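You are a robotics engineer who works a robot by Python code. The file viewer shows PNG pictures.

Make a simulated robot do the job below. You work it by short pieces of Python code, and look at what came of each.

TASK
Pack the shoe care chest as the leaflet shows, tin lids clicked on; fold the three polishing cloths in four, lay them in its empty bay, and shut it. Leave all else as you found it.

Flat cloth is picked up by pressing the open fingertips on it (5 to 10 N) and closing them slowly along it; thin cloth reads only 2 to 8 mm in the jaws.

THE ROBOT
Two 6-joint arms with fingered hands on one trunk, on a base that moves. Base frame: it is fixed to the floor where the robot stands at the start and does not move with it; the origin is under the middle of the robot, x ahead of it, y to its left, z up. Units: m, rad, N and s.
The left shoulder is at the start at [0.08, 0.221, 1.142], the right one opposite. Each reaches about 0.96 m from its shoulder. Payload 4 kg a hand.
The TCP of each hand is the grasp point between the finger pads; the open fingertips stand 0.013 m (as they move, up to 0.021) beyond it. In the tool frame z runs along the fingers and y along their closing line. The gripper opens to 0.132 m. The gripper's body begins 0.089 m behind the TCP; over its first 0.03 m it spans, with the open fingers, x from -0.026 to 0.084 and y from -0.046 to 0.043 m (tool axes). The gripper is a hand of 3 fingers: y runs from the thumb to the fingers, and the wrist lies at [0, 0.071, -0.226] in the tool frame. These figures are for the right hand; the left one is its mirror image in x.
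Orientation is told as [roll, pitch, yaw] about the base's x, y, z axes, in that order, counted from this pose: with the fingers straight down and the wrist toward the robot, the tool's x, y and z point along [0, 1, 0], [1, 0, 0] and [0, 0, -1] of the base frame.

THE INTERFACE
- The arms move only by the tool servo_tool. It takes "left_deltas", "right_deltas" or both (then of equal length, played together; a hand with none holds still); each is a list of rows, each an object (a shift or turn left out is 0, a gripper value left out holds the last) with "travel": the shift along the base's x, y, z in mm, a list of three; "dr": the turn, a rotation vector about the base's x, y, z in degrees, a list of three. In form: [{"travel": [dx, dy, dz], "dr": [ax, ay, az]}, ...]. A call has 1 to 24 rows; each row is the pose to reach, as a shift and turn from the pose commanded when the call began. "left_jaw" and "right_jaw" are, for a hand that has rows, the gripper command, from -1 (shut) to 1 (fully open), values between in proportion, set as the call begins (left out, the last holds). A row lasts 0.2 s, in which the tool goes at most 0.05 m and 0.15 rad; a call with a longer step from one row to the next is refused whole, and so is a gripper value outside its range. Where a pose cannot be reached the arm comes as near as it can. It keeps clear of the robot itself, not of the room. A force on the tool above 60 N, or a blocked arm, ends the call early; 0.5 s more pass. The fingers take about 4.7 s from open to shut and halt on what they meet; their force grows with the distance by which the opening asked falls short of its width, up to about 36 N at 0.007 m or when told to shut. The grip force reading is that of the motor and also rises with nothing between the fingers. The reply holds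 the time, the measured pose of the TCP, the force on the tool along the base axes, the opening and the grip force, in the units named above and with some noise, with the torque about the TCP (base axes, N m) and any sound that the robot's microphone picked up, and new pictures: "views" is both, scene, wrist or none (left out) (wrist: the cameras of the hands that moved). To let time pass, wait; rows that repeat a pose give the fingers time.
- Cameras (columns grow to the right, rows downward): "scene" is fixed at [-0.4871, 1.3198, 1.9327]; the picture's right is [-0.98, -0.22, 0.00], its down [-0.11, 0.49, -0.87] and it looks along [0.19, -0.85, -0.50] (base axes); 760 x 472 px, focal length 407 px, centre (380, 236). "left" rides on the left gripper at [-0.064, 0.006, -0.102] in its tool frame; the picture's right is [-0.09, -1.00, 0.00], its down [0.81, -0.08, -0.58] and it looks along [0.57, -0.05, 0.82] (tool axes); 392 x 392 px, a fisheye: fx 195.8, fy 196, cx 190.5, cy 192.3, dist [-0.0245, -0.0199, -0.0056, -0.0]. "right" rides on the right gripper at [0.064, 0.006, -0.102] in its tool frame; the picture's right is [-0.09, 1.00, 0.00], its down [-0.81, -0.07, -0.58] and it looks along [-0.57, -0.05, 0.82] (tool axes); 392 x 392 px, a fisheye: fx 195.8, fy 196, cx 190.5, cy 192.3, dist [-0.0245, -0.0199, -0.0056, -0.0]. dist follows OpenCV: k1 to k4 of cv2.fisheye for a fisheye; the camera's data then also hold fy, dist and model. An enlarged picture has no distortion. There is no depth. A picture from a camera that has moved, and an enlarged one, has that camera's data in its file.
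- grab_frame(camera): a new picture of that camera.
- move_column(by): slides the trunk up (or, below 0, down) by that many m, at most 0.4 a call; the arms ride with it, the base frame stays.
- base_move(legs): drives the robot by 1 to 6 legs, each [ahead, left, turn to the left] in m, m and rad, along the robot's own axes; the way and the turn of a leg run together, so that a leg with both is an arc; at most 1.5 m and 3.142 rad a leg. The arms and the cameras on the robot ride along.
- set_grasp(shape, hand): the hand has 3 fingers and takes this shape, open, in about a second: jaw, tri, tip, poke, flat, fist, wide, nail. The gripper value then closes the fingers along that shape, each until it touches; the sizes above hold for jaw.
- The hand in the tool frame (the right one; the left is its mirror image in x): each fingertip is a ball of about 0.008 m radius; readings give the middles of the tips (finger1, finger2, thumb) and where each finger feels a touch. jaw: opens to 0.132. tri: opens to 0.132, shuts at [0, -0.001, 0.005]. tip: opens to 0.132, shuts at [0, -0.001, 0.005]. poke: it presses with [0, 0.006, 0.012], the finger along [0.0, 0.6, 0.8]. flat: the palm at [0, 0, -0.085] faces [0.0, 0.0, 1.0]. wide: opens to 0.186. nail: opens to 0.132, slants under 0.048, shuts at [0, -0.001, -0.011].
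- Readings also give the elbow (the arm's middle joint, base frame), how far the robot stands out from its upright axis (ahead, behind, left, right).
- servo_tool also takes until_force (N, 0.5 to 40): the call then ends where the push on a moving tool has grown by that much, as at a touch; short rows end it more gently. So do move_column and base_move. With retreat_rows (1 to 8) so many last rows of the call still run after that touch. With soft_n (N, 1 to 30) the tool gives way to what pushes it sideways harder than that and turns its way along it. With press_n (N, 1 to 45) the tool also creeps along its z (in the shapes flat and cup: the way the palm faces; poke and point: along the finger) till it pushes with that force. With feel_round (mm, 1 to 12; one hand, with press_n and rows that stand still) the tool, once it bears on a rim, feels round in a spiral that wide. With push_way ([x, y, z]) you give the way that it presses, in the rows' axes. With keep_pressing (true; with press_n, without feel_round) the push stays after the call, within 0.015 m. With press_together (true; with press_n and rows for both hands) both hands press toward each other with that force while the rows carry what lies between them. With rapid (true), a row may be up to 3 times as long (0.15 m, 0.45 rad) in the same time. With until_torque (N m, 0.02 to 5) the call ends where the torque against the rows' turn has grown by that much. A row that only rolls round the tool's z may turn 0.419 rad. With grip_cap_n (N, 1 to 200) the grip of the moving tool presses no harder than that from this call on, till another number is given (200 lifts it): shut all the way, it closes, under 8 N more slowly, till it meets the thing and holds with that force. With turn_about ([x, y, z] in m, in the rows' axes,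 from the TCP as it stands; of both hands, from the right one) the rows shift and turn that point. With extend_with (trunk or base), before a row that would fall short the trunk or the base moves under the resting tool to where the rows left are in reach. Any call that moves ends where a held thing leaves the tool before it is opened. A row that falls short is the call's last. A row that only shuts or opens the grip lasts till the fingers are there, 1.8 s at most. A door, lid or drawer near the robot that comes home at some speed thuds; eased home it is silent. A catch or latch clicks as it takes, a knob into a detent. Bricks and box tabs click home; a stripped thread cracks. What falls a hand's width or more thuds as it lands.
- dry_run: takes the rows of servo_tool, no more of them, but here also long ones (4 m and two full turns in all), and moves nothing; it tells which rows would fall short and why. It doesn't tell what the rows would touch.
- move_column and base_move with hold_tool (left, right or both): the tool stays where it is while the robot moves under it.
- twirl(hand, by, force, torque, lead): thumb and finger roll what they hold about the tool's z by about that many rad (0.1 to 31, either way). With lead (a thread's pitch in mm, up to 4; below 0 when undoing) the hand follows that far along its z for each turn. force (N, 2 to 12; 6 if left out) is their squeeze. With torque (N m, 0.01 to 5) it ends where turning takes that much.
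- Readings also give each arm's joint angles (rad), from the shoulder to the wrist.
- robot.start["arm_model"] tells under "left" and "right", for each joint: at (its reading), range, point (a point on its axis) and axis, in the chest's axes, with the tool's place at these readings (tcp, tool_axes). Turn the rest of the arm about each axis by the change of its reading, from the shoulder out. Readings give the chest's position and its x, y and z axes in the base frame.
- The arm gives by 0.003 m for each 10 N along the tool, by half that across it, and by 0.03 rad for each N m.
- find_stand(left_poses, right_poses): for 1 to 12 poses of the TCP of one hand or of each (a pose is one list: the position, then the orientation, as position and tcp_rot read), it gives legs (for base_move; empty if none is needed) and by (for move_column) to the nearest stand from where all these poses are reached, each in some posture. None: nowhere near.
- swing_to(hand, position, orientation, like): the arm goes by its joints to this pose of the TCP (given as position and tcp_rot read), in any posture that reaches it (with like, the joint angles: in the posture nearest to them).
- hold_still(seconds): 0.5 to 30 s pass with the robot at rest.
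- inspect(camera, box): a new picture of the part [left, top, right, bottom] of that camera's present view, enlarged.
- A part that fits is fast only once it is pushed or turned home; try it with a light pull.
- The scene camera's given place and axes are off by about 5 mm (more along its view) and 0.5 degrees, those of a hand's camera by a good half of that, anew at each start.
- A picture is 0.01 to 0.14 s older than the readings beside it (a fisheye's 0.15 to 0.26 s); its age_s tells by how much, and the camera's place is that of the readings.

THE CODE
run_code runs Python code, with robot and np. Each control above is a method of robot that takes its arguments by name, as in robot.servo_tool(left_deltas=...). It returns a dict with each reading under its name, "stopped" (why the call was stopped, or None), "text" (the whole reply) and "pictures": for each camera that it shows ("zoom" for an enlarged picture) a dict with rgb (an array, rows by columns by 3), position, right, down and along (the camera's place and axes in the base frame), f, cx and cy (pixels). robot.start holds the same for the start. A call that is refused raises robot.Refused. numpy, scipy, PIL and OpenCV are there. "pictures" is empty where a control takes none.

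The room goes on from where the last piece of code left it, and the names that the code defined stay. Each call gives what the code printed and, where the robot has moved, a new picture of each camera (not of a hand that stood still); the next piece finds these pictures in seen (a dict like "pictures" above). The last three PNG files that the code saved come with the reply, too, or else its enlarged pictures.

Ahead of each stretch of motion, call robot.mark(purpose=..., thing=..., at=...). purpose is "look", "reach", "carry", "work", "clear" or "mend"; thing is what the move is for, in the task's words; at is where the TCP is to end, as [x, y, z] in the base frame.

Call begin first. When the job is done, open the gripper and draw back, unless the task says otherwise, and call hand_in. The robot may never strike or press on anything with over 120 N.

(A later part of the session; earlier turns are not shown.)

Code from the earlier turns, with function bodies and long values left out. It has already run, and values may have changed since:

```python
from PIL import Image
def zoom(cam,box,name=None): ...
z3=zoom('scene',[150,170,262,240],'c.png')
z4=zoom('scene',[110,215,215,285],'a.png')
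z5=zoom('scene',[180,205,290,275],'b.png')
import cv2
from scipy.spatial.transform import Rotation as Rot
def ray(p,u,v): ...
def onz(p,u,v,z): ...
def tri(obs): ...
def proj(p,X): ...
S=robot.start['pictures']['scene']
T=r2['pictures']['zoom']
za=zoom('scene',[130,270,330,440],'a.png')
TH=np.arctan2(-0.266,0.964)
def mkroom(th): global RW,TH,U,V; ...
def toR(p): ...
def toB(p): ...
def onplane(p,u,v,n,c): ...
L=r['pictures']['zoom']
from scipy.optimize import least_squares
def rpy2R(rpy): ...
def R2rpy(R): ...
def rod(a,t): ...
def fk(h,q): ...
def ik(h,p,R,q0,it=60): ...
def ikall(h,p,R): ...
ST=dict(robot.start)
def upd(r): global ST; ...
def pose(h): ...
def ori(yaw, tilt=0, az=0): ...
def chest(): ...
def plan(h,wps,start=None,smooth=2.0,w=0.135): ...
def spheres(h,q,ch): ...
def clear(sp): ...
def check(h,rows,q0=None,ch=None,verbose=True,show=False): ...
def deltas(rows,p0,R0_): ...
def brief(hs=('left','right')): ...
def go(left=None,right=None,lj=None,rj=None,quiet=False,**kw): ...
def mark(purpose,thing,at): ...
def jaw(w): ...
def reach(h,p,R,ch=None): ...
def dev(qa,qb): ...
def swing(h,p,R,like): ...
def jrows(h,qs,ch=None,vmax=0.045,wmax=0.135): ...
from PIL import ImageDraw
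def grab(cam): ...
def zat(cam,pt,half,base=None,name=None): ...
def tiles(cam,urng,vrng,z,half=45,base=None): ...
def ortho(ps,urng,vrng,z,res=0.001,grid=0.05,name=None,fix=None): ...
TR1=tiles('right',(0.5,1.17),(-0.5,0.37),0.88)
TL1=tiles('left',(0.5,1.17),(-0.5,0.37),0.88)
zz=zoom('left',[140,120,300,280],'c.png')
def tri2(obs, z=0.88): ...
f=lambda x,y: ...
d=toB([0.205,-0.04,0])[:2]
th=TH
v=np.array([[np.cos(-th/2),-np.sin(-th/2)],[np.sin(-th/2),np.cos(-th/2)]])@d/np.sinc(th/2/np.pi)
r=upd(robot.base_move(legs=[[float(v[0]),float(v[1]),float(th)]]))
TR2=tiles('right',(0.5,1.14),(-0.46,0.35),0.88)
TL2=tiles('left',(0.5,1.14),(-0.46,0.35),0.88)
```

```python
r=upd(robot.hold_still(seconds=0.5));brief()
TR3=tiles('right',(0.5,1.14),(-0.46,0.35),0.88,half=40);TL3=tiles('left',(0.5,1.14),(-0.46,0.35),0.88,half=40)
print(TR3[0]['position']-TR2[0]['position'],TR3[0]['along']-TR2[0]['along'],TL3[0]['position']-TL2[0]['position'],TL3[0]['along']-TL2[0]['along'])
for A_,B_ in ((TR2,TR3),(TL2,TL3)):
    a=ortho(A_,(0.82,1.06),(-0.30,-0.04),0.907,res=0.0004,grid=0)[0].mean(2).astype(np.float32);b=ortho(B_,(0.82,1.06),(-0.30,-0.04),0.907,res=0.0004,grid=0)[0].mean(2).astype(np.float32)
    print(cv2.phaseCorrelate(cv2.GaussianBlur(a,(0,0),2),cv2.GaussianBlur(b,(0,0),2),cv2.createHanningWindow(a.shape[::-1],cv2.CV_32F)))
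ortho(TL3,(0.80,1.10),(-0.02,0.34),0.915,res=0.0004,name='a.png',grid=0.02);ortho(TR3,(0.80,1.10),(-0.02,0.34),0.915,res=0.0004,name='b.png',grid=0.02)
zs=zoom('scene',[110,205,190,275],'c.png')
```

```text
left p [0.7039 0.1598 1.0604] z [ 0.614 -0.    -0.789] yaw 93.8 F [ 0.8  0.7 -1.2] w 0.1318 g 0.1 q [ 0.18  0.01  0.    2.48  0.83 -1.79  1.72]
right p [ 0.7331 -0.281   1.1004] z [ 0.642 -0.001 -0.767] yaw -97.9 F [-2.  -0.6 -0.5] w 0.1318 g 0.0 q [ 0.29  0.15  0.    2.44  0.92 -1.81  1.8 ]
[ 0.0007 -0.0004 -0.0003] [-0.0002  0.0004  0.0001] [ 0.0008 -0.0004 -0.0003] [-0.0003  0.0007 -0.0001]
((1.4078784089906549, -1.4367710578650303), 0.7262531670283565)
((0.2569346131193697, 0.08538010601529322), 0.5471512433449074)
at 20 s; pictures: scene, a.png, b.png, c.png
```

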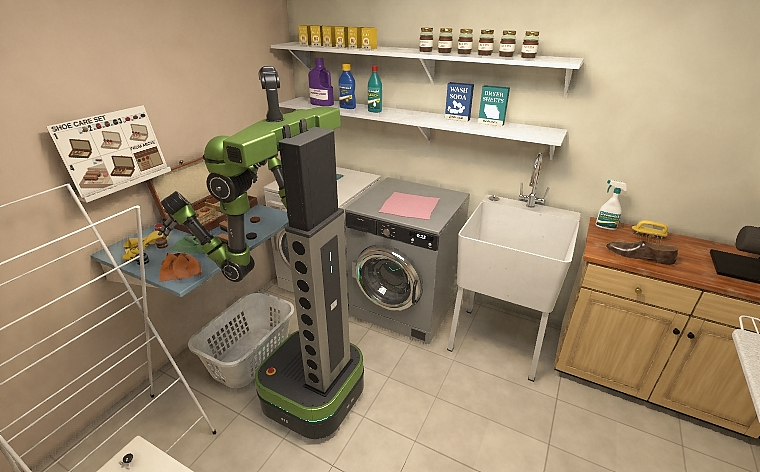

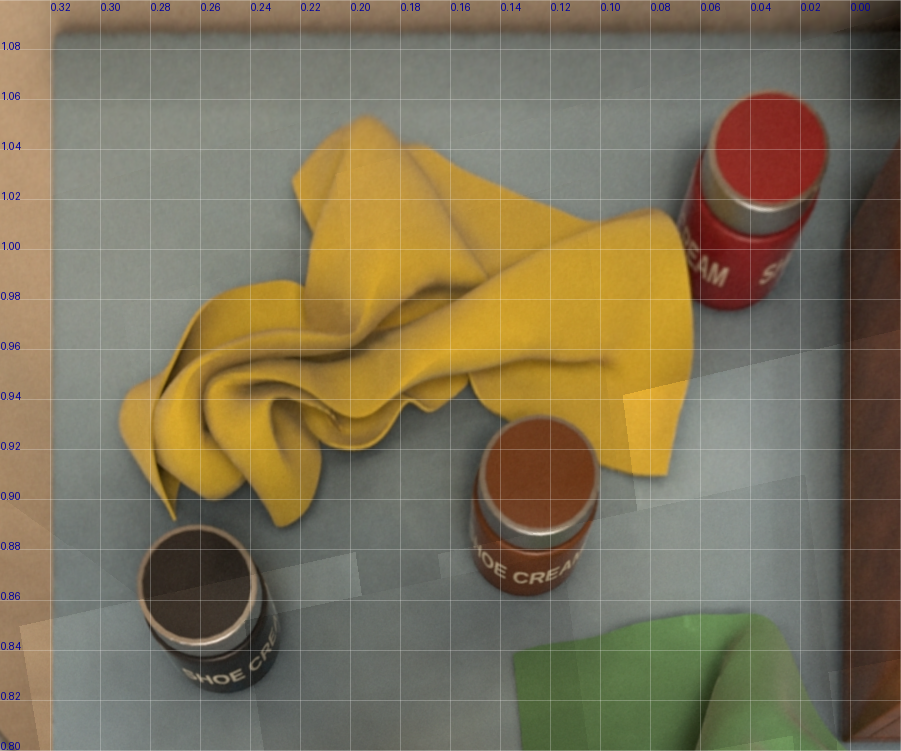

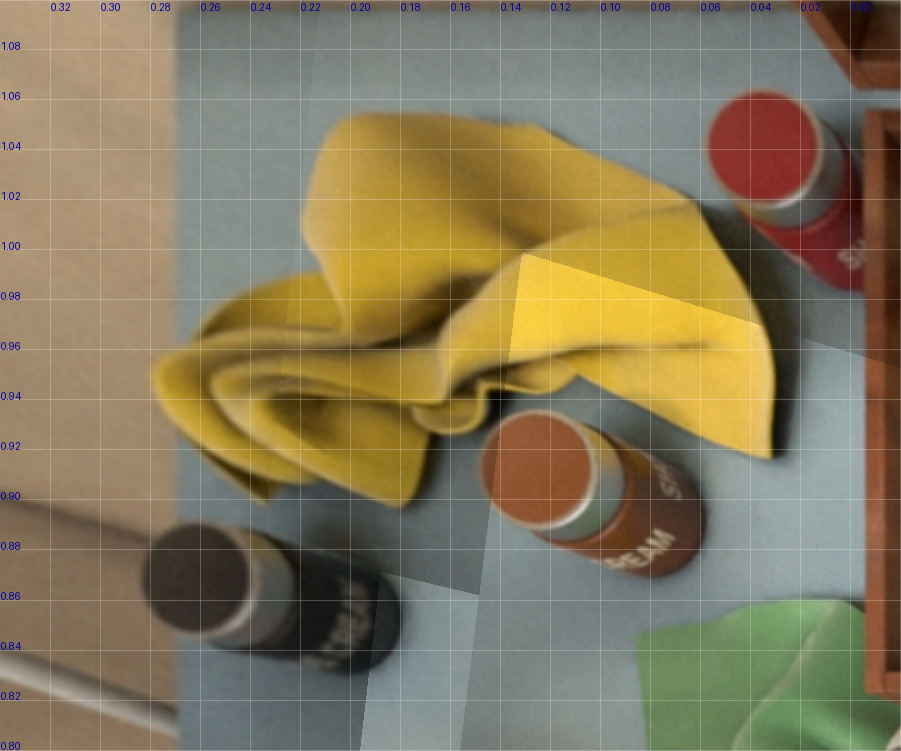

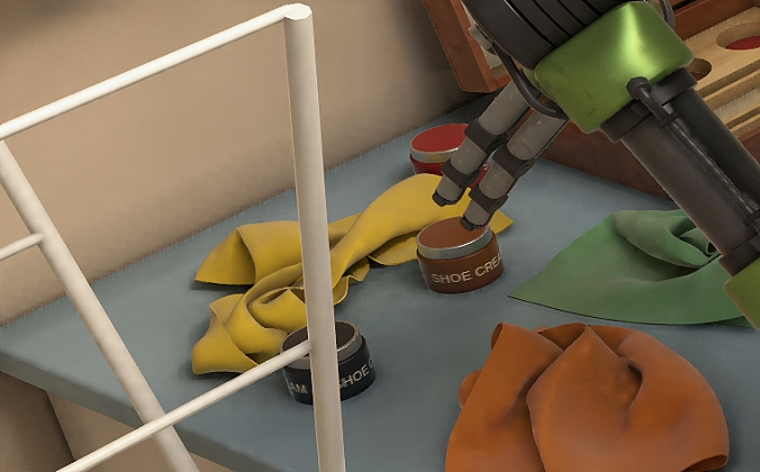

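```python
obs=[(T,360,438,[0.527,0.338,0.88]),(T,94,326,[1.137,0.338,0.88]),(z4,360,71,[1.040,0.033,0.915]),(z4,369,166,[0.911,0.124,0.915]),(z4,238,272,[0.867,0.261,0.915]),
 (z3,221,347,[0.989,-0.064,0.906]),(z3,297,308,[0.989,-0.140,0.906]),(z3,373,271,[0.989,-0.216,0.906]),(z3,329,397,[0.817,-0.018,0.928]),(z3,116,333,[1.040,-0.018,0.928]),(z3,724,185,[0.817,-0.44,0.928]),(z5,515,93,[0.690,-0.286,0.892]),(z5,491,203,[0.584,-0.141,0.892]),(z5,319,320,[0.575,0.036,0.892])]
def adj(p,x):
    q=dict(p);Rr=Rot.from_rotvec(x[3:6]).as_matrix();q['position']=np.array(p['position'])+x[:3]
    for k in('right','down','along'):q[k]=Rr@np.array(p[k])
    return q
def res(x):
    o=[(proj(adj(p,x),toB(np.array(X)))[0]-[u,v])/p['f']*2.2/0.002 for p,u,v,X in obs]
    return np.r_[np.concatenate(o),x[:3]/0.007,x[3:]/0.009]
so=least_squares(res,np.zeros(6));XS=so.x;print(XS,res(XS)[:-6].round(1))
Lc=adj(L,XS);Tc=adj(T,XS);z3c=adj(z3,XS);Sc=adj(S,XS)
pL=toR(onplane(Lc,203,402,U,1.138));print('shelf wall',pL)
for n,(u,v) in dict(shelfFLb=(283,441),shelfFLt=(277,424),TL=(118,128)).items(): print(n,toR(onplane(Lc,u,v,V,pL[1])))
pp=toR(onplane(Lc,277,424,V,pL[1]));print('shelfFR',toR(onplane(Lc,626,295,U,pp[0])))
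for n,(u,v) in dict(lidFbot=(118,327),lidBbot=(82,326),lidF=(10,60)).items(): print(n,toR(onplane(z3c,u,v,V,-0.018)))
print('lid top R', toR(onplane(Tc,461,24,V,-0.44)),toR(onplane(Tc,497,131,V,-0.44)))
print('knob',toR(onplane(Tc,363,48,V,-0.229)))
for n,(u,v) in dict(f1=(214,432),f2=(152,400)).items(): print(n,toR(onz(Sc,u,v,0)))
for n,(u,v) in dict(x=(146,314),top1=(68,184),top2=(139,207)).items(): print(n,toR(onplane(Sc,u,v,V,0.385)))
zb2=zoom('scene',[180,280,380,440],'a.png')
ortho(TR3,(0.78,1.18),(-0.50,0.02),0.928,res=0.0005,name='b.png',grid=0.02);
```

```text
[ 0.0081 -0.0082 -0.0015  0.0052  0.004  -0.0076] [-0.5 -1.4  0.9 -0.7 -0.2  0.4  0.   0.3 -1.   1.   0.1  0.1  1.2 -0.2
  0.6 -0.4 -2.3  0.6  1.3 -0.2 -2.4  0.2  0.9 -0.  -0.1  0.4  1.4 -0. ]
shelf wall [1.138  0.3287 1.1964]
shelfFLb [1.0071 0.3287 1.1802]
shelfFLt [1.0055 0.3287 1.1998]
TL [1.0798 0.3287 1.4935]
shelfFR [ 1.0055 -0.0881  1.1996]
lidFbot [ 1.0397 -0.018   0.9329]
lidBbot [ 1.0851 -0.018   0.9226]
lidF [ 1.0746 -0.018   1.1476]
lid top R [ 1.0839 -0.44    1.1516] [ 1.044 -0.44   0.932]
knob [ 1.1016 -0.229   1.1671]
f1 [0.5408 0.3787 0.    ]
f2 [0.9946 0.3983 0.    ]
x [0.7521 0.385  0.7118]
top1 [0.9637 0.385  1.2942]
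top2 [0.5358 0.385  1.2921]
at 20 s; pictures: a.png, b.png
```

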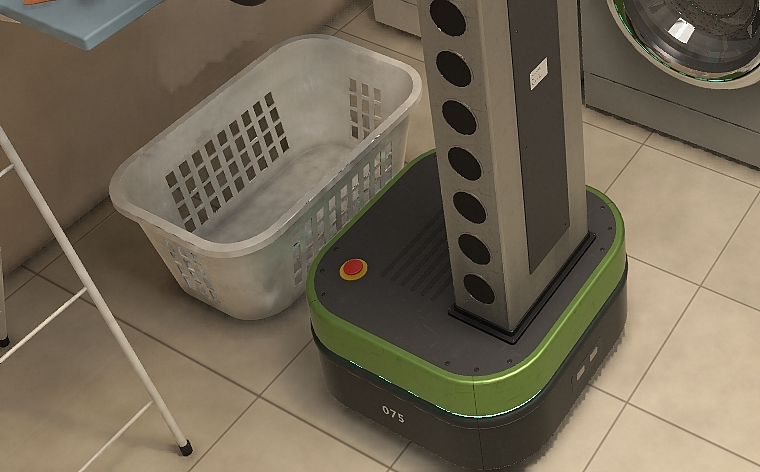

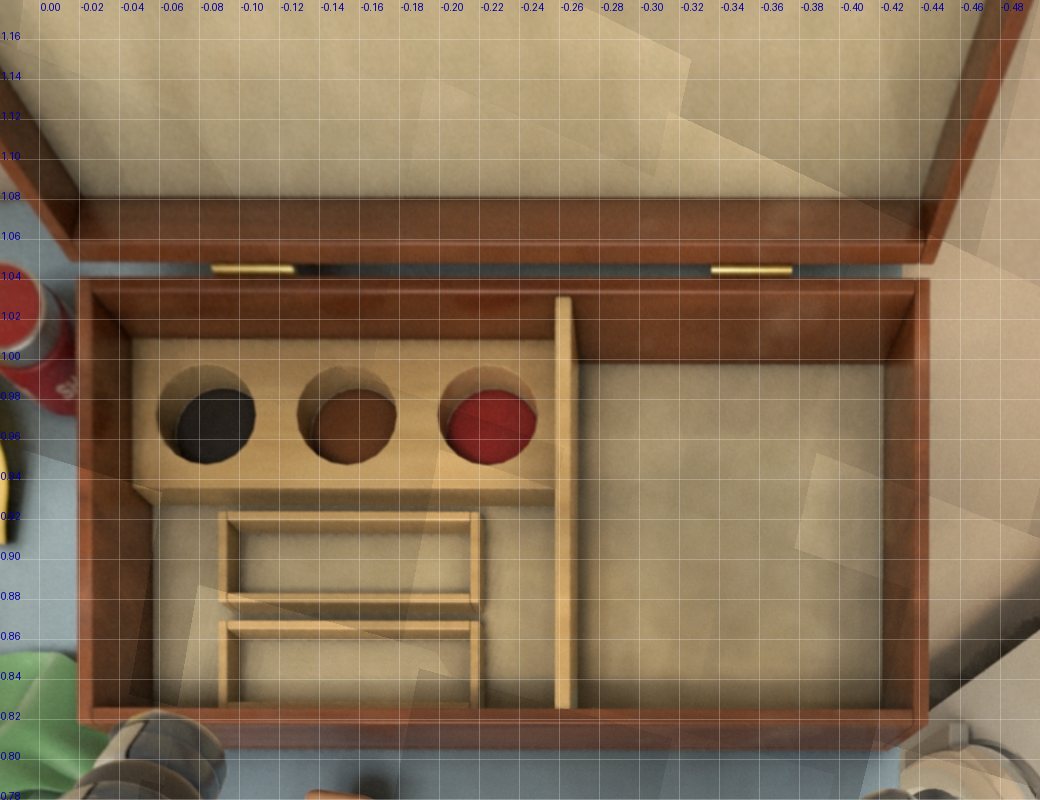

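```python
BOX=dict(table=([0.527,-0.453,0.85],[1.14,0.338,0.88]),chest=([0.817,-0.445,0.88],[1.04,-0.019,0.928]),clid1=([1.05,-0.445,0.93],[1.14,-0.019,1.0]),clid2=([1.06,-0.445,1.0],[1.14,-0.019,1.06]),clid3=([1.072,-0.445,1.06],[1.14,-0.019,1.165]),
 shelf=([1.003,-0.09,1.178],[1.14,0.335,1.202]),leaf=([1.02,-0.07,1.2],[1.14,0.335,1.5]),wall=([1.138,-2,0],[1.3,2,2.5]),wm=([-0.2,-1.3,0],[0.85,-0.70,0.88]))
SEG=dict(rack1=([0.541,0.38,0],[0.964,0.385,1.295]),rack2=([0.995,0.39,0],[0.536,0.385,1.292]),rack3=([0.536,0.385,1.292],[0.536,1.3,1.292]))
zb2c=adj(zb2,XS)
print('basket floor',toR(onz(zb2c,262,318,0)),toR(onz(zb2c,300,300,0)))
for h in (0.26,0.28,0.3):print('rim',h,toR(onz(zb2c,265,243,h)),toR(onz(zb2c,410,108,h)))
for h in (0.16,0.18,0.2,0.22):print('base',h,toR(onz(zb2c,320,250,h)),toR(onz(zb2c,415,160,h)),toR(onz(zb2c,560,370,h)))
for zc_ in (1.36,1.32):
  CH=(np.array([0.235,-0.125,zc_]),np.eye(3));print(zc_)
  for p,y in (([1.040,0.033,0.902],155),([1.0,0.033,0.97],155),([0.911,0.124,0.902],155),([0.867,0.261,0.902],155),([0.989,-0.216,0.92],135),([0.989,-0.216,0.97],135),([0.989,-0.14,0.92],140),([0.989,-0.064,0.92],148),([0.989,-0.064,0.97],148)):
    reach('left',p,ori(y,6,y+180))
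  for p,y in (([0.989,-0.064,0.925],-140),([0.989,-0.064,0.96],-140),([0.989,-0.216,0.925],-140),([0.575,0.036,0.89],-110),([0.584,-0.141,0.89],-130),([0.69,-0.286,0.89],-140)):
    reach('right',p,ori(y))
```

```text
basket floor [0.6215 0.1106 0.    ] [0.5862 0.0437 0.    ]
rim 0.26 [0.5419 0.1242 0.26  ] [ 0.5373 -0.2832  0.26  ]
rim 0.28 [0.5257 0.1363 0.28  ] [ 0.5212 -0.2662  0.28  ]
rim 0.3 [0.5096 0.1484 0.3   ] [ 0.505  -0.2492  0.3   ]
base 0.16 [0.5184 0.0282 0.16  ] [ 0.5088 -0.2462  0.16  ] [-0.0246  0.0407  0.16  ]
base 0.18 [0.5033 0.0407 0.18  ] [ 0.4939 -0.2306  0.18  ] [-0.0335  0.053   0.18  ]
base 0.2 [0.4883 0.0532 0.2   ] [ 0.479 -0.215  0.2  ] [-0.0423  0.0654  0.2   ]
base 0.22 [0.4733 0.0658 0.22  ] [ 0.4641 -0.1993  0.22  ] [-0.0512  0.0778  0.22  ]
1.36
left [1.04  0.033 0.902] [-0.04  0.82  0.    0.82  0.36 -0.91  2.63] [('wrist-shelf', 0.019), ('hand-clid2', 0.021), ('hand-clid1', 0.022)]
left [1.    0.033 0.97 ] [-0.04  0.7   0.    1.24  0.3  -1.19  2.74] [('hand-shelf', 0.012), ('wrist-shelf', 0.032), ('hand-leaf', 0.039)]
left [0.911 0.124 0.902] [ 0.13  0.41  0.    1.52  0.42 -1.25  2.58] [('upper-table', 0.094), ('hand-table', 0.101), ('fore-table', 0.122)]
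left [0.867 0.261 0.902] [ 0.41  0.4   0.    1.55  0.58 -1.38  2.35] [('hand-rack1', 0.023), ('wrist-rack1', 0.071), ('fore-rack2', 0.089)]
left [ 0.989 -0.216  0.92 ] [-0.38  0.89  0.    0.74  0.37 -0.9   2.62] [('hand-clid2', 0.013), ('hand-clid1', 0.014), ('hand-clid3', 0.035)]
left [ 0.989 -0.216  0.97 ] [-0.38  0.89  0.    0.88  0.33 -1.04  2.68] [('hand-clid2', 0.016), ('hand-clid3', 0.025), ('wrist-shelf', 0.028)]
left [ 0.989 -0.14   0.92 ] [-0.28  0.76  0.    0.97  0.35 -1.01  2.65] [('hand-clid1', 0.018), ('hand-clid2', 0.018), ('hand-clid3', 0.039)]
left [ 0.989 -0.064  0.92 ] [-0.18  0.68  0.    1.12  0.31 -1.06  2.72] [('hand-clid1', 0.028), ('hand-clid2', 0.03), ('wrist-shelf', 0.048)]
left [ 0.989 -0.064  0.97 ] [-0.18  0.71  0.    1.21  0.29 -1.18  2.76] [('hand-shelf', 0.018), ('hand-clid2', 0.032), ('wrist-shelf', 0.035)]
right [ 0.989 -0.064  0.925] [-0.36  0.92  0.    0.71  0.26 -0.98  2.73] [('hand-clid2', 0.009), ('hand-clid1', 0.016), ('wrist-shelf', 0.028)]
right [ 0.989 -0.064  0.96 ] [-0.36  0.93  0.    0.81  0.24 -1.08  2.76] [('hand-shelf', 0.009), ('hand-clid2', 0.01), ('wrist-shelf', 0.02)]
right [ 0.989 -0.216  0.925] [-0.13  0.76  0.    1.02  0.38 -1.19  2.54] [('hand-clid2', 0.009), ('hand-clid1', 0.016), ('hand-clid3', 0.029)]
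right [0.575 0.036 0.89 ] [-0.92  0.1   0.    1.95  0.2  -1.38  2.87] [('hand-table', 0.09), ('fore-table', 0.137), ('upper-table', 0.141)]
right [ 0.584 -0.141  0.89 ] [-0.59 -0.23  0.    2.29  0.19 -1.39  2.89] [('hand-table', 0.09), ('fore-table', 0.16), ('hand-chest', 0.175)]
right [ 0.69  -0.286  0.89 ] [-0.04 -0.09  0.    2.16  0.4  -1.49  2.58] [('hand-chest', 0.089), ('hand-table', 0.09), ('fore-table', 0.13)]
1.32
left [1.04  0.033 0.902] [-0.04  0.82  0.    0.93  0.33 -1.02  2.68] [('wrist-shelf', 0.02), ('hand-clid2', 0.021), ('hand-clid1', 0.022)]
left [1.    0.033 0.97 ] [-0.04  0.74  0.    1.29  0.29 -1.28  2.77] [('hand-shelf', 0.012), ('wrist-shelf', 0.032), ('hand-leaf', 0.039)]
left [0.911 0.124 0.902] [ 0.13  0.44  0.    1.59  0.41 -1.34  2.63] [('upper-table', 0.058), ('fore-table', 0.095), ('hand-table', 0.101)]
left [0.867 0.261 0.902] [ 0.41  0.43  0.    1.62  0.57 -1.47  2.41] [('hand-rack1', 0.023), ('upper-table', 0.06), ('wrist-rack1', 0.07)]
left [ 0.989 -0.216  0.92 ] [-0.38  0.89  0.    0.86  0.34 -1.01  2.67] [('hand-clid2', 0.013), ('hand-clid1', 0.014), ('hand-clid3', 0.035)]
left [ 0.989 -0.216  0.97 ] [-0.38  0.91  0.    0.95  0.32 -1.13  2.71] [('hand-clid2', 0.016), ('hand-clid3', 0.025), ('wrist-shelf', 0.027)]
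left [ 0.989 -0.14   0.92 ] [-0.28  0.78  0.    1.06  0.33 -1.11  2.69] [('hand-clid1', 0.018), ('hand-clid2', 0.018), ('hand-clid3', 0.039)]
left [ 0.989 -0.064  0.92 ] [-0.18  0.71  0.    1.2   0.29 -1.16  2.75] [('hand-clid1', 0.028), ('hand-clid2', 0.03), ('wrist-shelf', 0.047)]
left [ 0.989 -0.064  0.97 ] [-0.18  0.75  0.    1.27  0.28 -1.27  2.79] [('hand-shelf', 0.018), ('hand-clid2', 0.032), ('wrist-shelf', 0.034)]
right [ 0.989 -0.064  0.925] [-0.36  0.93  0.    0.82  0.24 -1.09  2.77] [('hand-clid2', 0.009), ('hand-clid1', 0.016), ('wrist-shelf', 0.027)]
right [ 0.989 -0.064  0.96 ] [-0.36  0.94  0.    0.89  0.23 -1.18  2.79] [('hand-shelf', 0.009), ('hand-clid2', 0.01), ('wrist-shelf', 0.019)]
right [ 0.989 -0.216  0.925] [-0.13  0.78  0.    1.1   0.37 -1.28  2.58] [('hand-clid2', 0.009), ('hand-clid1', 0.016), ('hand-clid3', 0.029)]
right [0.575 0.036 0.89 ] [-0.92  0.14  0.    2.02  0.19 -1.49  2.9 ] [('hand-table', 0.09), ('upper-table', 0.114), ('fore-table', 0.114)]
right [ 0.584 -0.141  0.89 ] [-0.58 -0.17  0.    2.37  0.19 -1.53  2.91] [('hand-table', 0.09), ('fore-table', 0.14), ('hand-chest', 0.175)]
right [ 0.69  -0.286  0.89 ] [-0.04 -0.03  0.    2.23  0.4  -1.61  2.63] [('hand-chest', 0.089), ('hand-table', 0.09), ('fore-table', 0.102)]
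at 20 s; pictures: none, as the robot has not moved
```

```python
mark('reach','brown tin',[0.911,0.124,0.965])
r=upd(robot.base_move(legs=[[0.024,-0.085,0.002]]));print(r['stopped'],chest())
Rb=ori(155,6,335)
rows=plan('left',[([0.86,0.12,1.02],ori(140,14,345)),([0.909,0.124,0.965],Rb,0.03)],smooth=2.5)
q,e,mm,Q=check('left',rows)
if not r['stopped'] and e<1e-3:
    r=go(left=rows+[rows[-1]],lj=jaw(0.072));print(ST['left_fingertips'])
```

```text
None (array([ 0.2303, -0.124 ,  1.3614]), array([[ 1.    ,  0.0023,  0.0014],
       [-0.0023,  1.    ,  0.0008],
       [-0.0014, -0.0008,  1.    ]]))
left rows 12 ikerr 0.0000 margin 0.11 (3, 0) dq 0.11 qend [ 0.13  0.47  0.    1.62  0.4  -1.39  2.65] [('upper-table', 0.091, 6), ('hand-shelf', 0.093, 11), ('hand-leaf', 0.119, 11)]
["left joints allow a turn about the tool's z of: [1.222, -0.349]"]
left p [0.9095 0.1228 0.9645] z [ 0.095 -0.047 -0.994] yaw 154.9 F [ 0.5  0.4 -1. ] w 0.0715 g 0.1 q [ 0.13  0.47  0.    1.63  0.41 -1.39  2.65]
[[-0.0121, 0.0437, 0.0049], [0.0128, 0.0441, 0.0048], [-0.0001, -0.0448, 0.0036]]
at 26 s; pictures: scene, right, left
```

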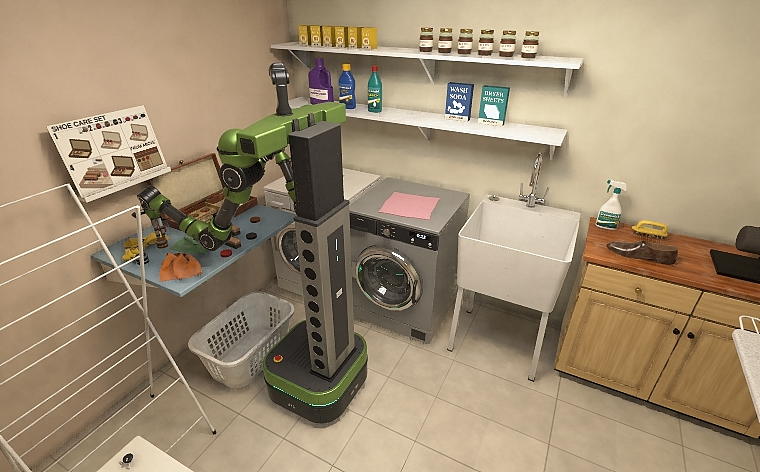

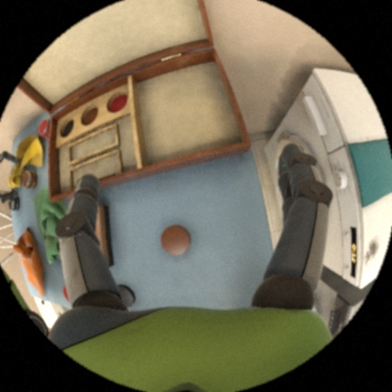

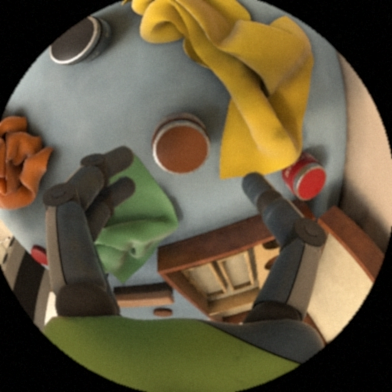

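```python
from scipy.ndimage import map_coordinates,gaussian_filter1d,gaussian_filter
def samp(p,X):
    px=proj(p,toB(X.reshape(-1,3)));im=gaussian_filter(p['rgb'].astype(float),(0.8,0.8,0))
    return np.stack([map_coordinates(im[...,k],[px[:,1]-0.5,px[:,0]-0.5],order=1,mode='nearest') for k in range(3)],1).reshape(X.shape)
def circ(p,c,r,win=0.003,ang=None,fixr=False,it=3,tol=0.0004):
    c=np.array(c,float);A=np.radians(np.arange(0,360,4) if ang is None else np.array(ang))
    for k in range(it):
        s=np.linspace(-win,win,41);D=np.stack([np.cos(A),np.sin(A),0*A],1)
        X=c+D[:,None]*(r+s)[None,:,None];I=samp(p,X)
        g=np.linalg.norm(gaussian_filter1d(I,1.5,axis=1,order=1),axis=2);j=g.argmax(1);wt=g.max(1)
        ok=(j>0)&(j<40);E=(c+D*(r+s[j])[:,None])[ok]
        f=lambda x:np.linalg.norm(E[:,:2]-x[:2],axis=1)-(r if fixr else x[2])
        so=least_squares(f,[c[0],c[1],r],loss='cauchy',f_scale=tol);c[:2]=so.x[:2]
        if not fixr:r=so.x[2]
        win=max(0.0012,win*0.6)
    return c,round(float(r),4),round(float((np.abs(so.fun)<tol).sum()/len(A)),2),E[np.abs(so.fun)<tol*1.5]
def draw(p,circles=(),pts=(),balls=(),name='a.png',scale=2,lines=()):
    I=Image.fromarray(p['rgb']).resize((p['rgb'].shape[1]*scale,p['rgb'].shape[0]*scale),Image.BICUBIC);d=ImageDraw.Draw(I)
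    A=np.linspace(0,2*np.pi,73)
    for c,r in circles:
        px=proj(p,toB(np.array(c)+r*np.stack([np.cos(A),np.sin(A),0*A],1)))*scale
        for x,y in px:d.ellipse([x-1,y-1,x+1,y+1],fill=(0,255,255))
    for c in pts:
        x,y=proj(p,toB(np.array(c)))[0]*scale;d.line([x-5,y,x+5,y],fill=(255,0,255));d.line([x,y-5,x,y+5],fill=(255,0,255))
    for a,b in lines:
        px=proj(p,toB(np.linspace(a,b,25)))*scale;d.line([tuple(x) for x in px],fill=(0,255,255))
    for c in balls:
        n=np.array(c)-toR(p['position']);n/=np.linalg.norm(n);a=np.cross(n,[1,0,0.3]);a/=np.linalg.norm(a);b=np.cross(n,a)
        px=proj(p,toB(np.array(c)+0.008*(np.cos(A[::2])[:,None]*a+np.sin(A[::2])[:,None]*b)))*scale
        for x,y in px:d.ellipse([x-1,y-1,x+1,y+1],fill=(0,255,0))
    I.save(name)
def tips(h):
    p,R=pose(h);return [p+R@np.array(t) for t in ST[h+'_fingertips']]
pb=zoom('left',[100,80,280,260])
pt=zat('left',[0.911,0.124,0.915],45)
cb=circ(pt,[0.911,0.124,0.915],0.0235,win=0.004);print(cb[:3])
draw(pb,circles=[cb[:2]],balls=tips('left'),name='a.png')
draw(pt,circles=[cb[:2],(cb[0]-[0,0,0.009],0.0255),(cb[0]-[0,0,0.035],0.0255)],name='b.png')
zs=zoom('scene',[105,165,225,275],'c.png')
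print(tips('left'))
```

```text
(array([0.9089, 0.1247, 0.915 ]), 0.023, 0.63)
[array([0.8757, 0.152 , 0.955 ]), array([0.8648, 0.1296, 0.9551]), array([0.9502, 0.1039, 0.9657])]
at 26 s; pictures: a.png, b.png, c.png
```

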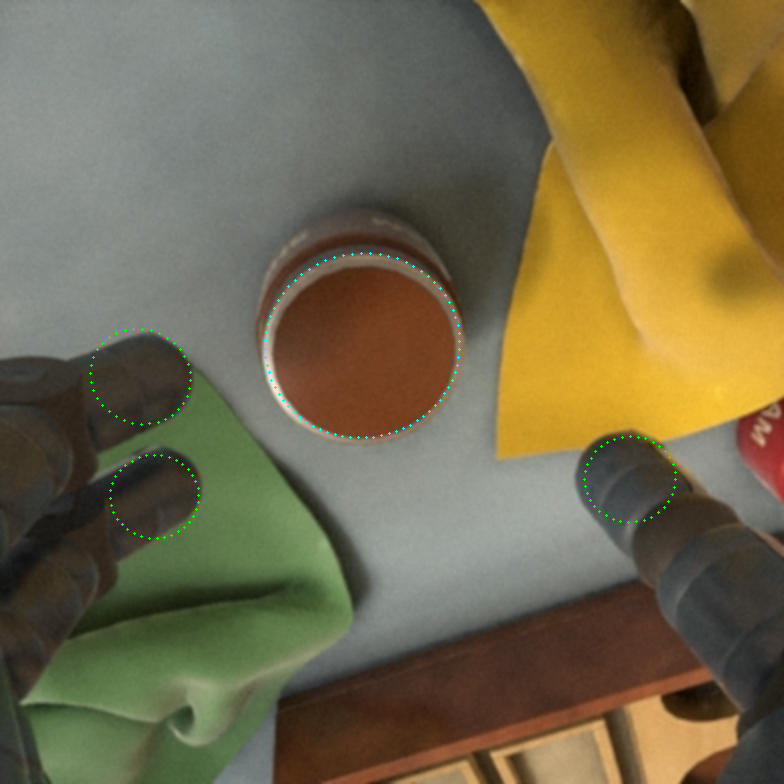

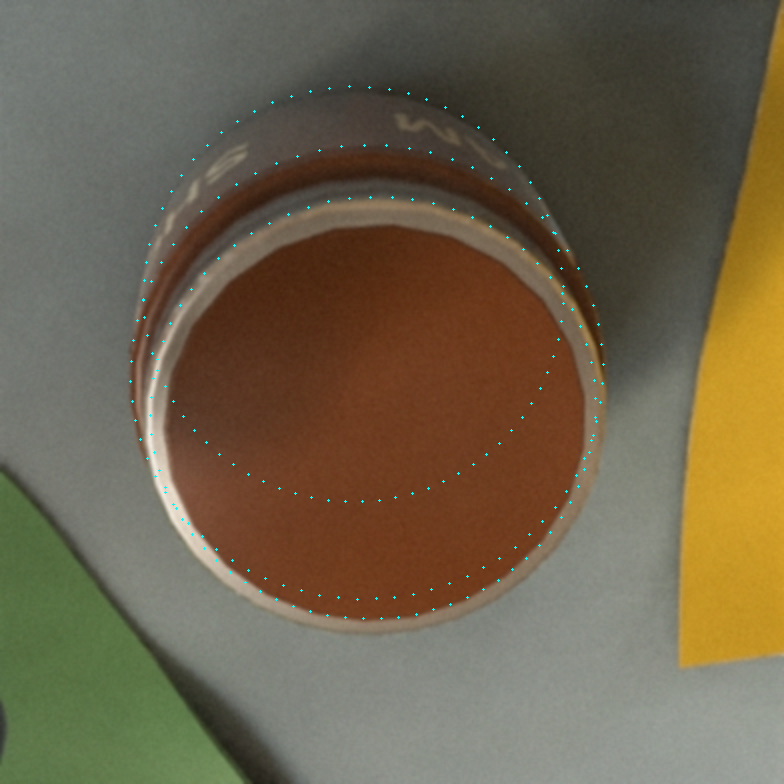

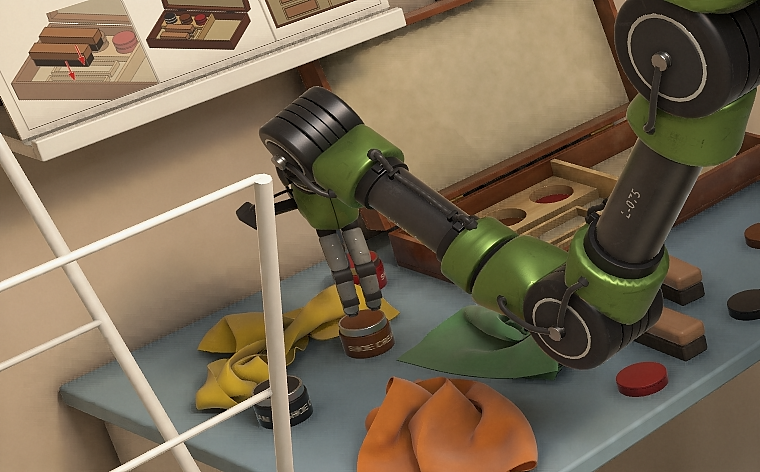

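```python
pf=grab('left');p,R=pose('left')
def intool(pic,h,u,v,x):
    p,R=pose(h);o,d=ray(pic,u,v);o=R.T@(toR(o)-p);d=R.T@toR(d);return o+d*(x-o[0])/d[0]
for n,(u,v,x) in dict(tip=(253,183,0),j2=(310,232,-0.011),kn=(275,305,-0.011),f_j=(92,160,-0.021),f_j2=(55,198,-0.023),f_k=(85,302,-0.023)).items():print(n,intool(pf,'left',u,v,x))
print(intool(pb,'left',700,630/2,0),intool(pb,'left',675/2,545/2,0),intool(pb,'left',725/2,625/2,0))
ci=circ(pt,[0.9085,0.1243,0.915],0.0215,win=0.001);print(ci[:3])
zz=zoom('left',[215,150,345,330],'a.png');zz2=zoom('left',[35,130,165,330],'b.png')
```

```text
tip [ 0.     -0.0434  0.0067]
j2 [-0.011  -0.0549 -0.0502]
kn [-0.011  -0.0257 -0.0823]
f_j [-0.021   0.0527 -0.0173]
f_j2 [-0.023   0.0532 -0.0532]
f_k [-0.023   0.0251 -0.0885]
[ 0.     -0.1645 -0.0243] [ 0.     -0.0468 -0.0156] [ 0.     -0.0477 -0.0337]
(array([0.9085, 0.1233, 0.915 ]), 0.0218, 0.99)
at 26 s; pictures: a.png, b.png
```

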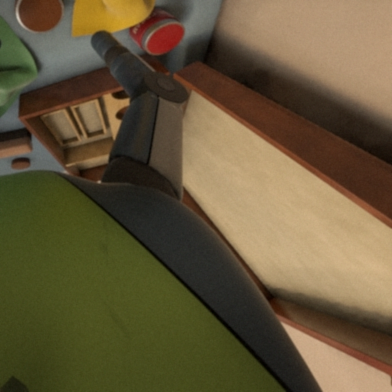

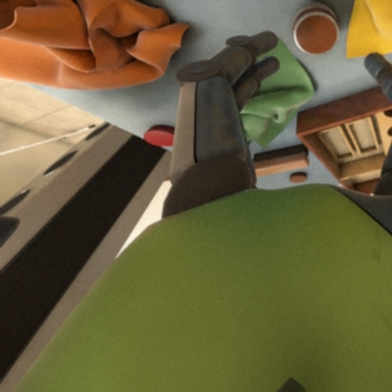

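```python
def tcpfor(c,zt,R,yoff=0.0006): return np.array([c[0],c[1],zt])-R@np.array([0,yoff,0.0045])
def grip(h,j,cap=None,n=1,**kw):
    a={h+'_deltas':[dict(travel=[0,0,0],dr=[0,0,0])]*n,h+'_jaw':float(j)}
    if cap:a['grip_cap_n']=cap
    r=upd(robot.servo_tool(**a,**kw));
    ex=[l for l in r['text'].split('\n') if not any(l.startswith(s) for s in('time','left_','right_','trunk travel','robot x','stands out','chest ','left joints','right joints'))]
    print(r['stopped'],ex,'t',r['time'],'tips',ST[h+'_fingertips']);brief([h]);return r
pg=tcpfor(ci[0],0.903,Rb)
mark('reach','brown tin',pg)
rows=plan('left',[(pg,Rb,0.018)]);r=go(left=rows)
mark('work','grip the brown tin',pg)
r=grip('left',-1,cap=15);print(r['text'])
```

```text
["left joints allow a turn about the tool's z of: [1.396, -0.349]"]
left p [0.9086 0.1224 0.9089] z [ 0.094 -0.048 -0.994] yaw 154.9 F [ 0.8 -0.1 -0.9] w 0.0715 g 0.1 q [ 0.13  0.41  0.    1.55  0.42 -1.26  2.59]
None [] t 29.0 tips [[-0.012, 0.0312, 0.0053], [0.0113, 0.0295, 0.0048], [0.0007, -0.0303, 0.0028]]
left p [0.9085 0.1225 0.909 ] z [ 0.095 -0.047 -0.994] yaw 154.9 F [ 0.9 -0.  -1. ] w 0.0454 g 15.0 q [ 0.13  0.41  0.    1.55  0.42 -1.26  2.59]
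time: 29.0
left_position: [0.9083, -0.1236, 0.909]
left_tcp_rot: [0.002, 0.106, 2.435]
left_ft_force: [0.9, -0.3, -1.0]
left_mean force: [0.73, -0.25, -1.01]
left_moment: [0.0, 0.03, -0.03]
left_width: 0.0454
left_gripper_force: 15.0
left_shape: jaw
left_fingertips: [[-0.012, 0.0312, 0.0053], [0.0113, 0.0295, 0.0048], [0.0007, -0.0303, 0.0028]]
left_touch: [[-0.0096, 0.0255, 0.0041], [0.0089, 0.0246, 0.0061], [0.0003, -0.0235, 0.0034]]
left_joint angles: [0.133, 0.412, 0.0, 1.546, 0.421, -1.265, 2.592]
left_elbow: [0.507, -0.016, 1.033]
right_position: [0.6326, -0.5542, 1.1003]
right_tcp_rot: [0.689, 0.113, -1.978]
right_ft_force: [-2.2, -0.1, -0.7]
right_mean force: [-1.92, -0.11, -0.8]
right_moment: [0.04, -0.27, 0.06]
right_width: 0.1318
right_gripper_force: 0.1
right_shape: jaw
right_fingertips: [[0.0113, 0.0739, 0.0052], [-0.0116, 0.0745, 0.0048], [-0.0002, -0.0756, 0.0041]]
right_joint angles: [0.295, 0.147, 0.0, 2.438, 0.923, -1.813, 1.798]
right_elbow: [0.283, -0.465, 0.996]
left joints allow a turn about the tool's z of: [1.396, -0.349]
trunk travel left (down, up): [-0.614, 0.226]
robot x, y, heading: [0.1891, -0.1825, -0.271]
stands out: [0.74, 0.29, 0.35, 0.37]
chest position: [0.1902, -0.1823, 1.3614]
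chest axes: [[0.9633, -0.2684, -0.0025], [0.2684, 0.9633, 0.0001], [0.0024, -0.0007, 1.0]]
at 29 s; pictures: scene, left
```

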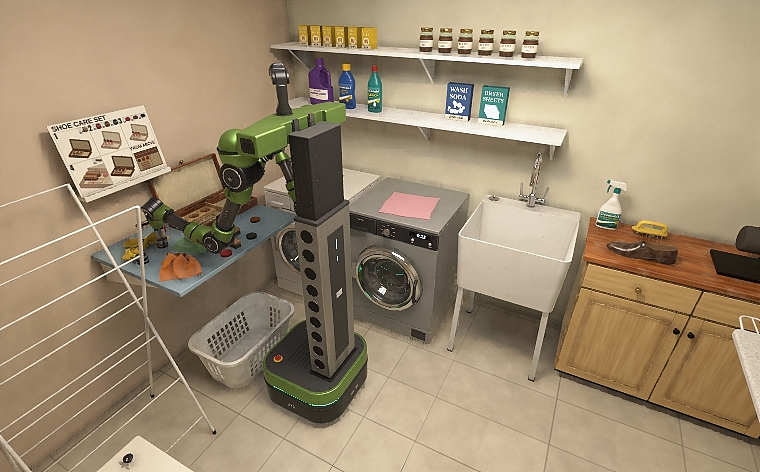

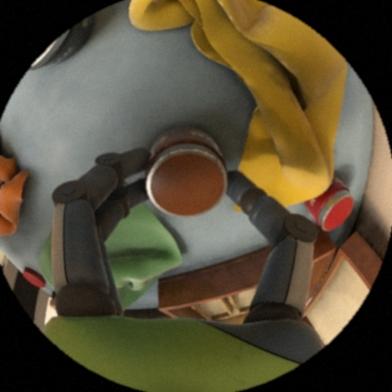

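```python
def tinfit(h,guess,r=0.0218,win=0.0025,name=None,half=62):
    pt=zat(h,guess,half);c=circ(pt,guess,r,win=win)
    c=circ(pt,c[0],r,win=0.001)
    if name:draw(pt,circles=[c[:2]],name=name)
    return c
c1=tinfit('left',ci[0]);print(c1[:3])
p,R=pose('left');tin_t=R.T@(c1[0]-p);up_t=R.T@np.array([0,0,1.]);print(tin_t,up_t)
WELL=dict(black=np.array([0.988,-0.064,0.906]),brown=np.array([0.988,-0.140,0.906]),red=np.array([0.988,-0.216,0.906]))
def Rzr(d): return rod([0,0,1],np.radians(d))
R2=Rzr(142-155)@R
ph=np.r_[WELL['brown'][:2],0.906+0.010+0.035]-R2@tin_t
rows=plan('left',[(p+[0,0,0.068],R,0.03),([0.95,-0.02,0.98],Rzr(-8)@R),([ph[0],ph[1],0.972],R2,0.04),(ph,R2,0.015)])
q,e,mm,Q=check('left',rows)
mark('carry','brown tin to the middle well',ph)
r=go(left=rows+[rows[-1]])
```

```text
(array([0.9086, 0.1241, 0.915 ]), 0.023, 0.73)
[-0.0015 -0.     -0.006 ] [ 0.002  -0.1058 -0.9944]
left rows 13 ikerr 0.0000 margin 0.26 (6, 8) dq 0.11 qend [-0.29  0.77  0.    1.03  0.31 -1.06  2.72] [('hand-shelf', 0.021, 9), ('hand-clid2', 0.022, 12), ('wrist-shelf', 0.029, 10)]
["left joints allow a turn about the tool's z of: [1.047, -0.175]"]
left p [ 0.9876 -0.142   0.9443] z [ 0.082 -0.062 -0.995] yaw 142.1 F [ 0.8  0.5 -1.7] w 0.0453 g 15.1 q [-0.29  0.76  0.    1.05  0.3  -1.07  2.73]
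at 33 s; pictures: scene, left, 252_zoom.png
```

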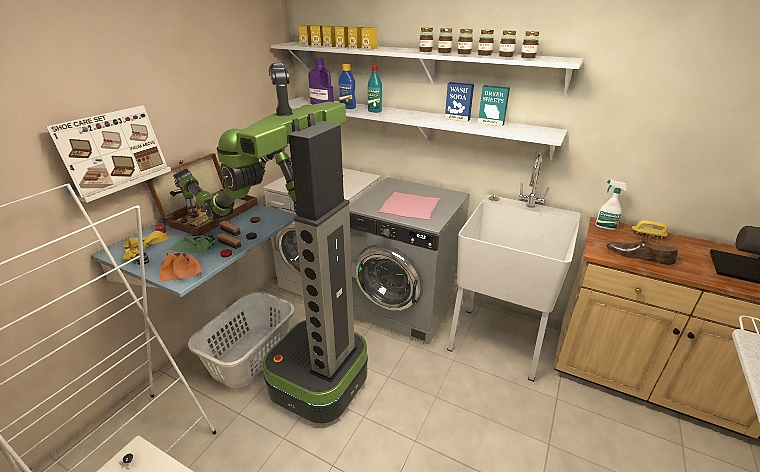

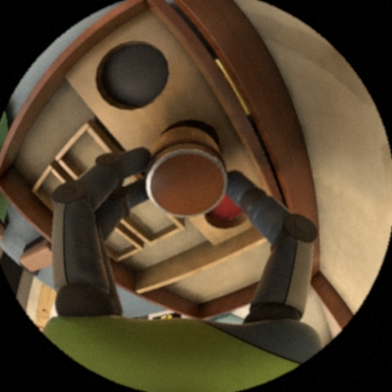

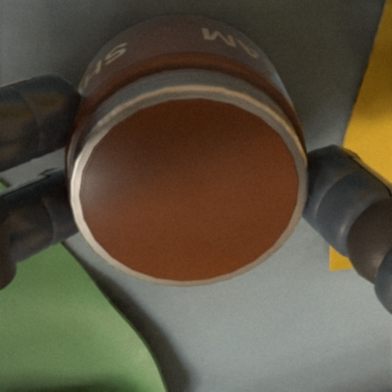

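```python
p,R=pose('left');tc=p+R@tin_t;print('tin top',tc)
pw=zoom('left',[80,25,260,205])
wb=circ(pw,WELL['black'],0.0265,win=0.004);print('black well L',wb[:3])
pw2=zoom('left',[135,100,245,210])
wbr=circ(pw2,wb[0]+[0,-0.076,0],0.0265,win=0.002,ang=np.arange(10,100,3),fixr=True);print('brown well L',wbr[:3])
ct=circ(pw2,tc,0.0218,win=0.0015);print('tin',ct[:3])
draw(pw2,circles=[wbr[:2],ct[:2],(tc-[0,0,0.035],0.0255)],name='a.png')
draw(pw,circles=[wb[:2]],name='c.png')
pr_=zat('right',WELL['brown'],34)
wr=circ(pr_,WELL['red'],0.0265,win=0.004);print('red well R',wr[:3])
wk=circ(pr_,WELL['black'],0.0265,win=0.004);print('black well R',wk[:3])
draw(pr_,circles=[wr[:2],wk[:2],((wr[0]+wk[0])/2,0.0265),(tc-[0,0,0.035],0.0255),(tc,0.023)],name='b.png')
```

```text
tin top [ 0.988  -0.1405  0.9503]
black well L (array([ 0.9929, -0.0663,  0.906 ]), 0.0264, 0.96)
brown well L (array([ 0.993 , -0.1412,  0.906 ]), 0.0265, 1.0)
tin (array([ 0.9866, -0.1407,  0.9503]), 0.022, 0.86)
red well R (array([ 0.9926, -0.2199,  0.906 ]), 0.0266, 0.81)
black well R (array([ 0.9922, -0.0629,  0.906 ]), 0.0279, 0.32)
at 33 s; pictures: a.png, c.png, b.png
```

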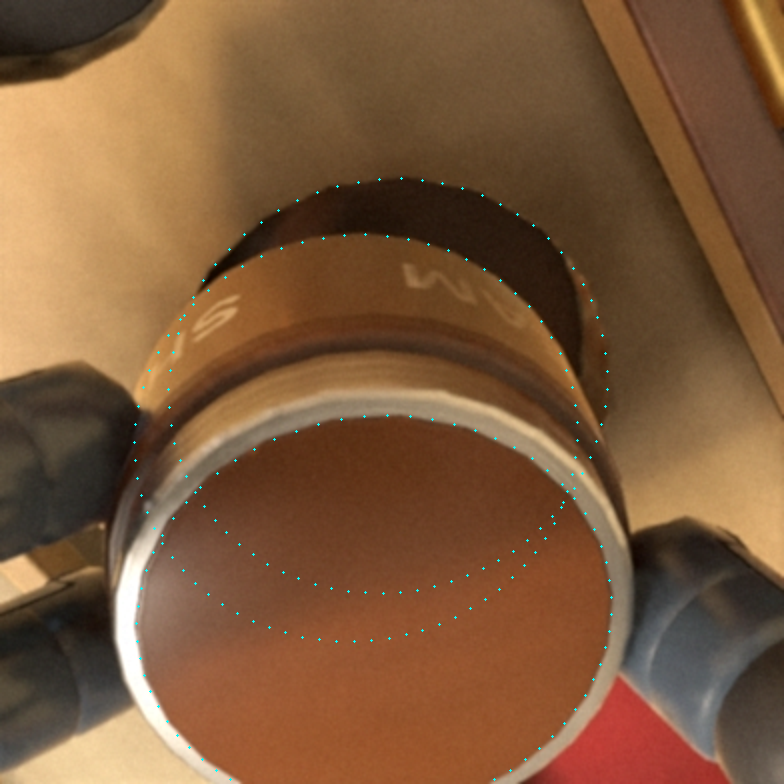

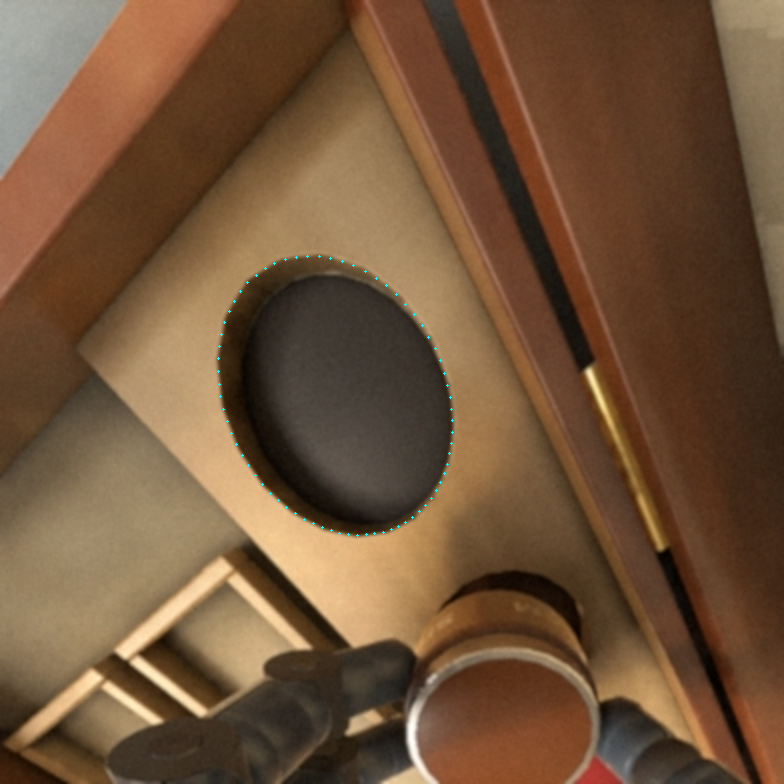

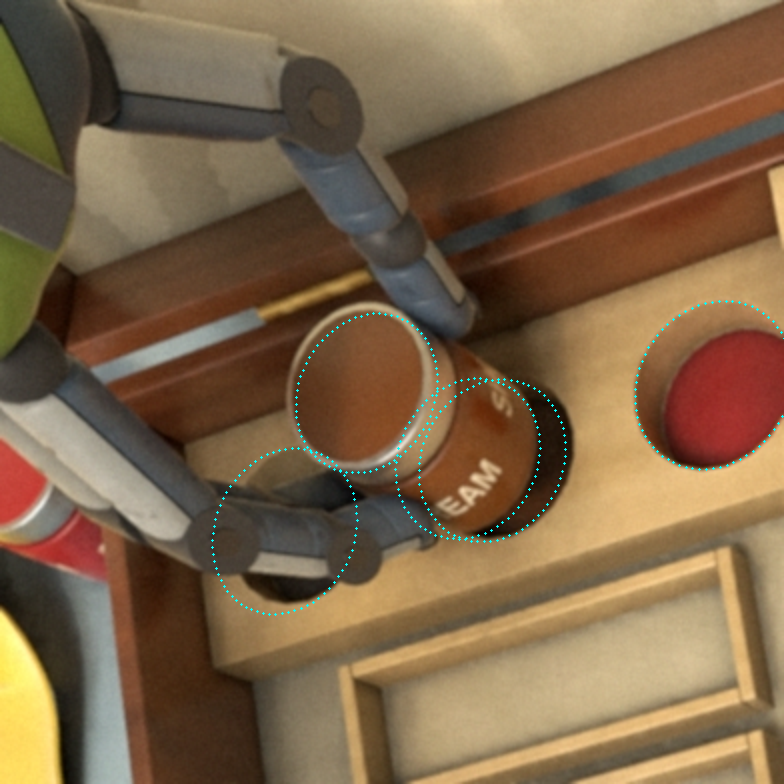

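```python
WELL=dict(black=np.array([0.9927,-0.0666,0.9045]),brown=np.array([0.9928,-0.1423,0.9045]),red=np.array([0.9928,-0.218,0.9045]))
p,R=pose('left');p1=p+[0.005,-0.0018,-0.003];p2=p1+[0,0,-0.023]
mark('carry','brown tin into the middle well',p2)
rows=plan('left',[(p1,R,0.004),(p2,R,0.004)],smooth=1.0)
r=go(left=rows,until_force=4)
print(ST['left_touch'],tips('left'))
zoom('left',[110,80,270,240],'a.png');zat('right',WELL['brown'],34,name='b.png');
```

```text
STOPPED: stopped in row 9 (left hand): the force on the tool changed by as much as was asked; the commanded pose now lies on the row's line, as far along as the tool got
["left joints allow a turn about the tool's z of: [0.873, -0.175]", "stopped in row 9 (left hand): the force on the tool changed by as much as was asked; the commanded pose now lies on the row's line, as far along as the tool got"]
left p [ 0.9929 -0.143   0.9215] z [ 0.081 -0.06  -0.995] yaw 142.1 F [ 0.9  0.9 -0.6] w 0.0453 g 15.6 q [-0.29  0.78  0.    0.96  0.31 -1.    2.7 ]
[[-0.0098, 0.0265, 0.006], [0.0095, 0.0257, 0.0061], [0.0001, -0.024, 0.0033]] [array([ 0.9762, -0.1148,  0.9131]), array([ 0.9632, -0.1342,  0.9137]), array([ 1.0165, -0.1623,  0.9218])]
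at 35 s; pictures: scene, left, a.png, b.png
```

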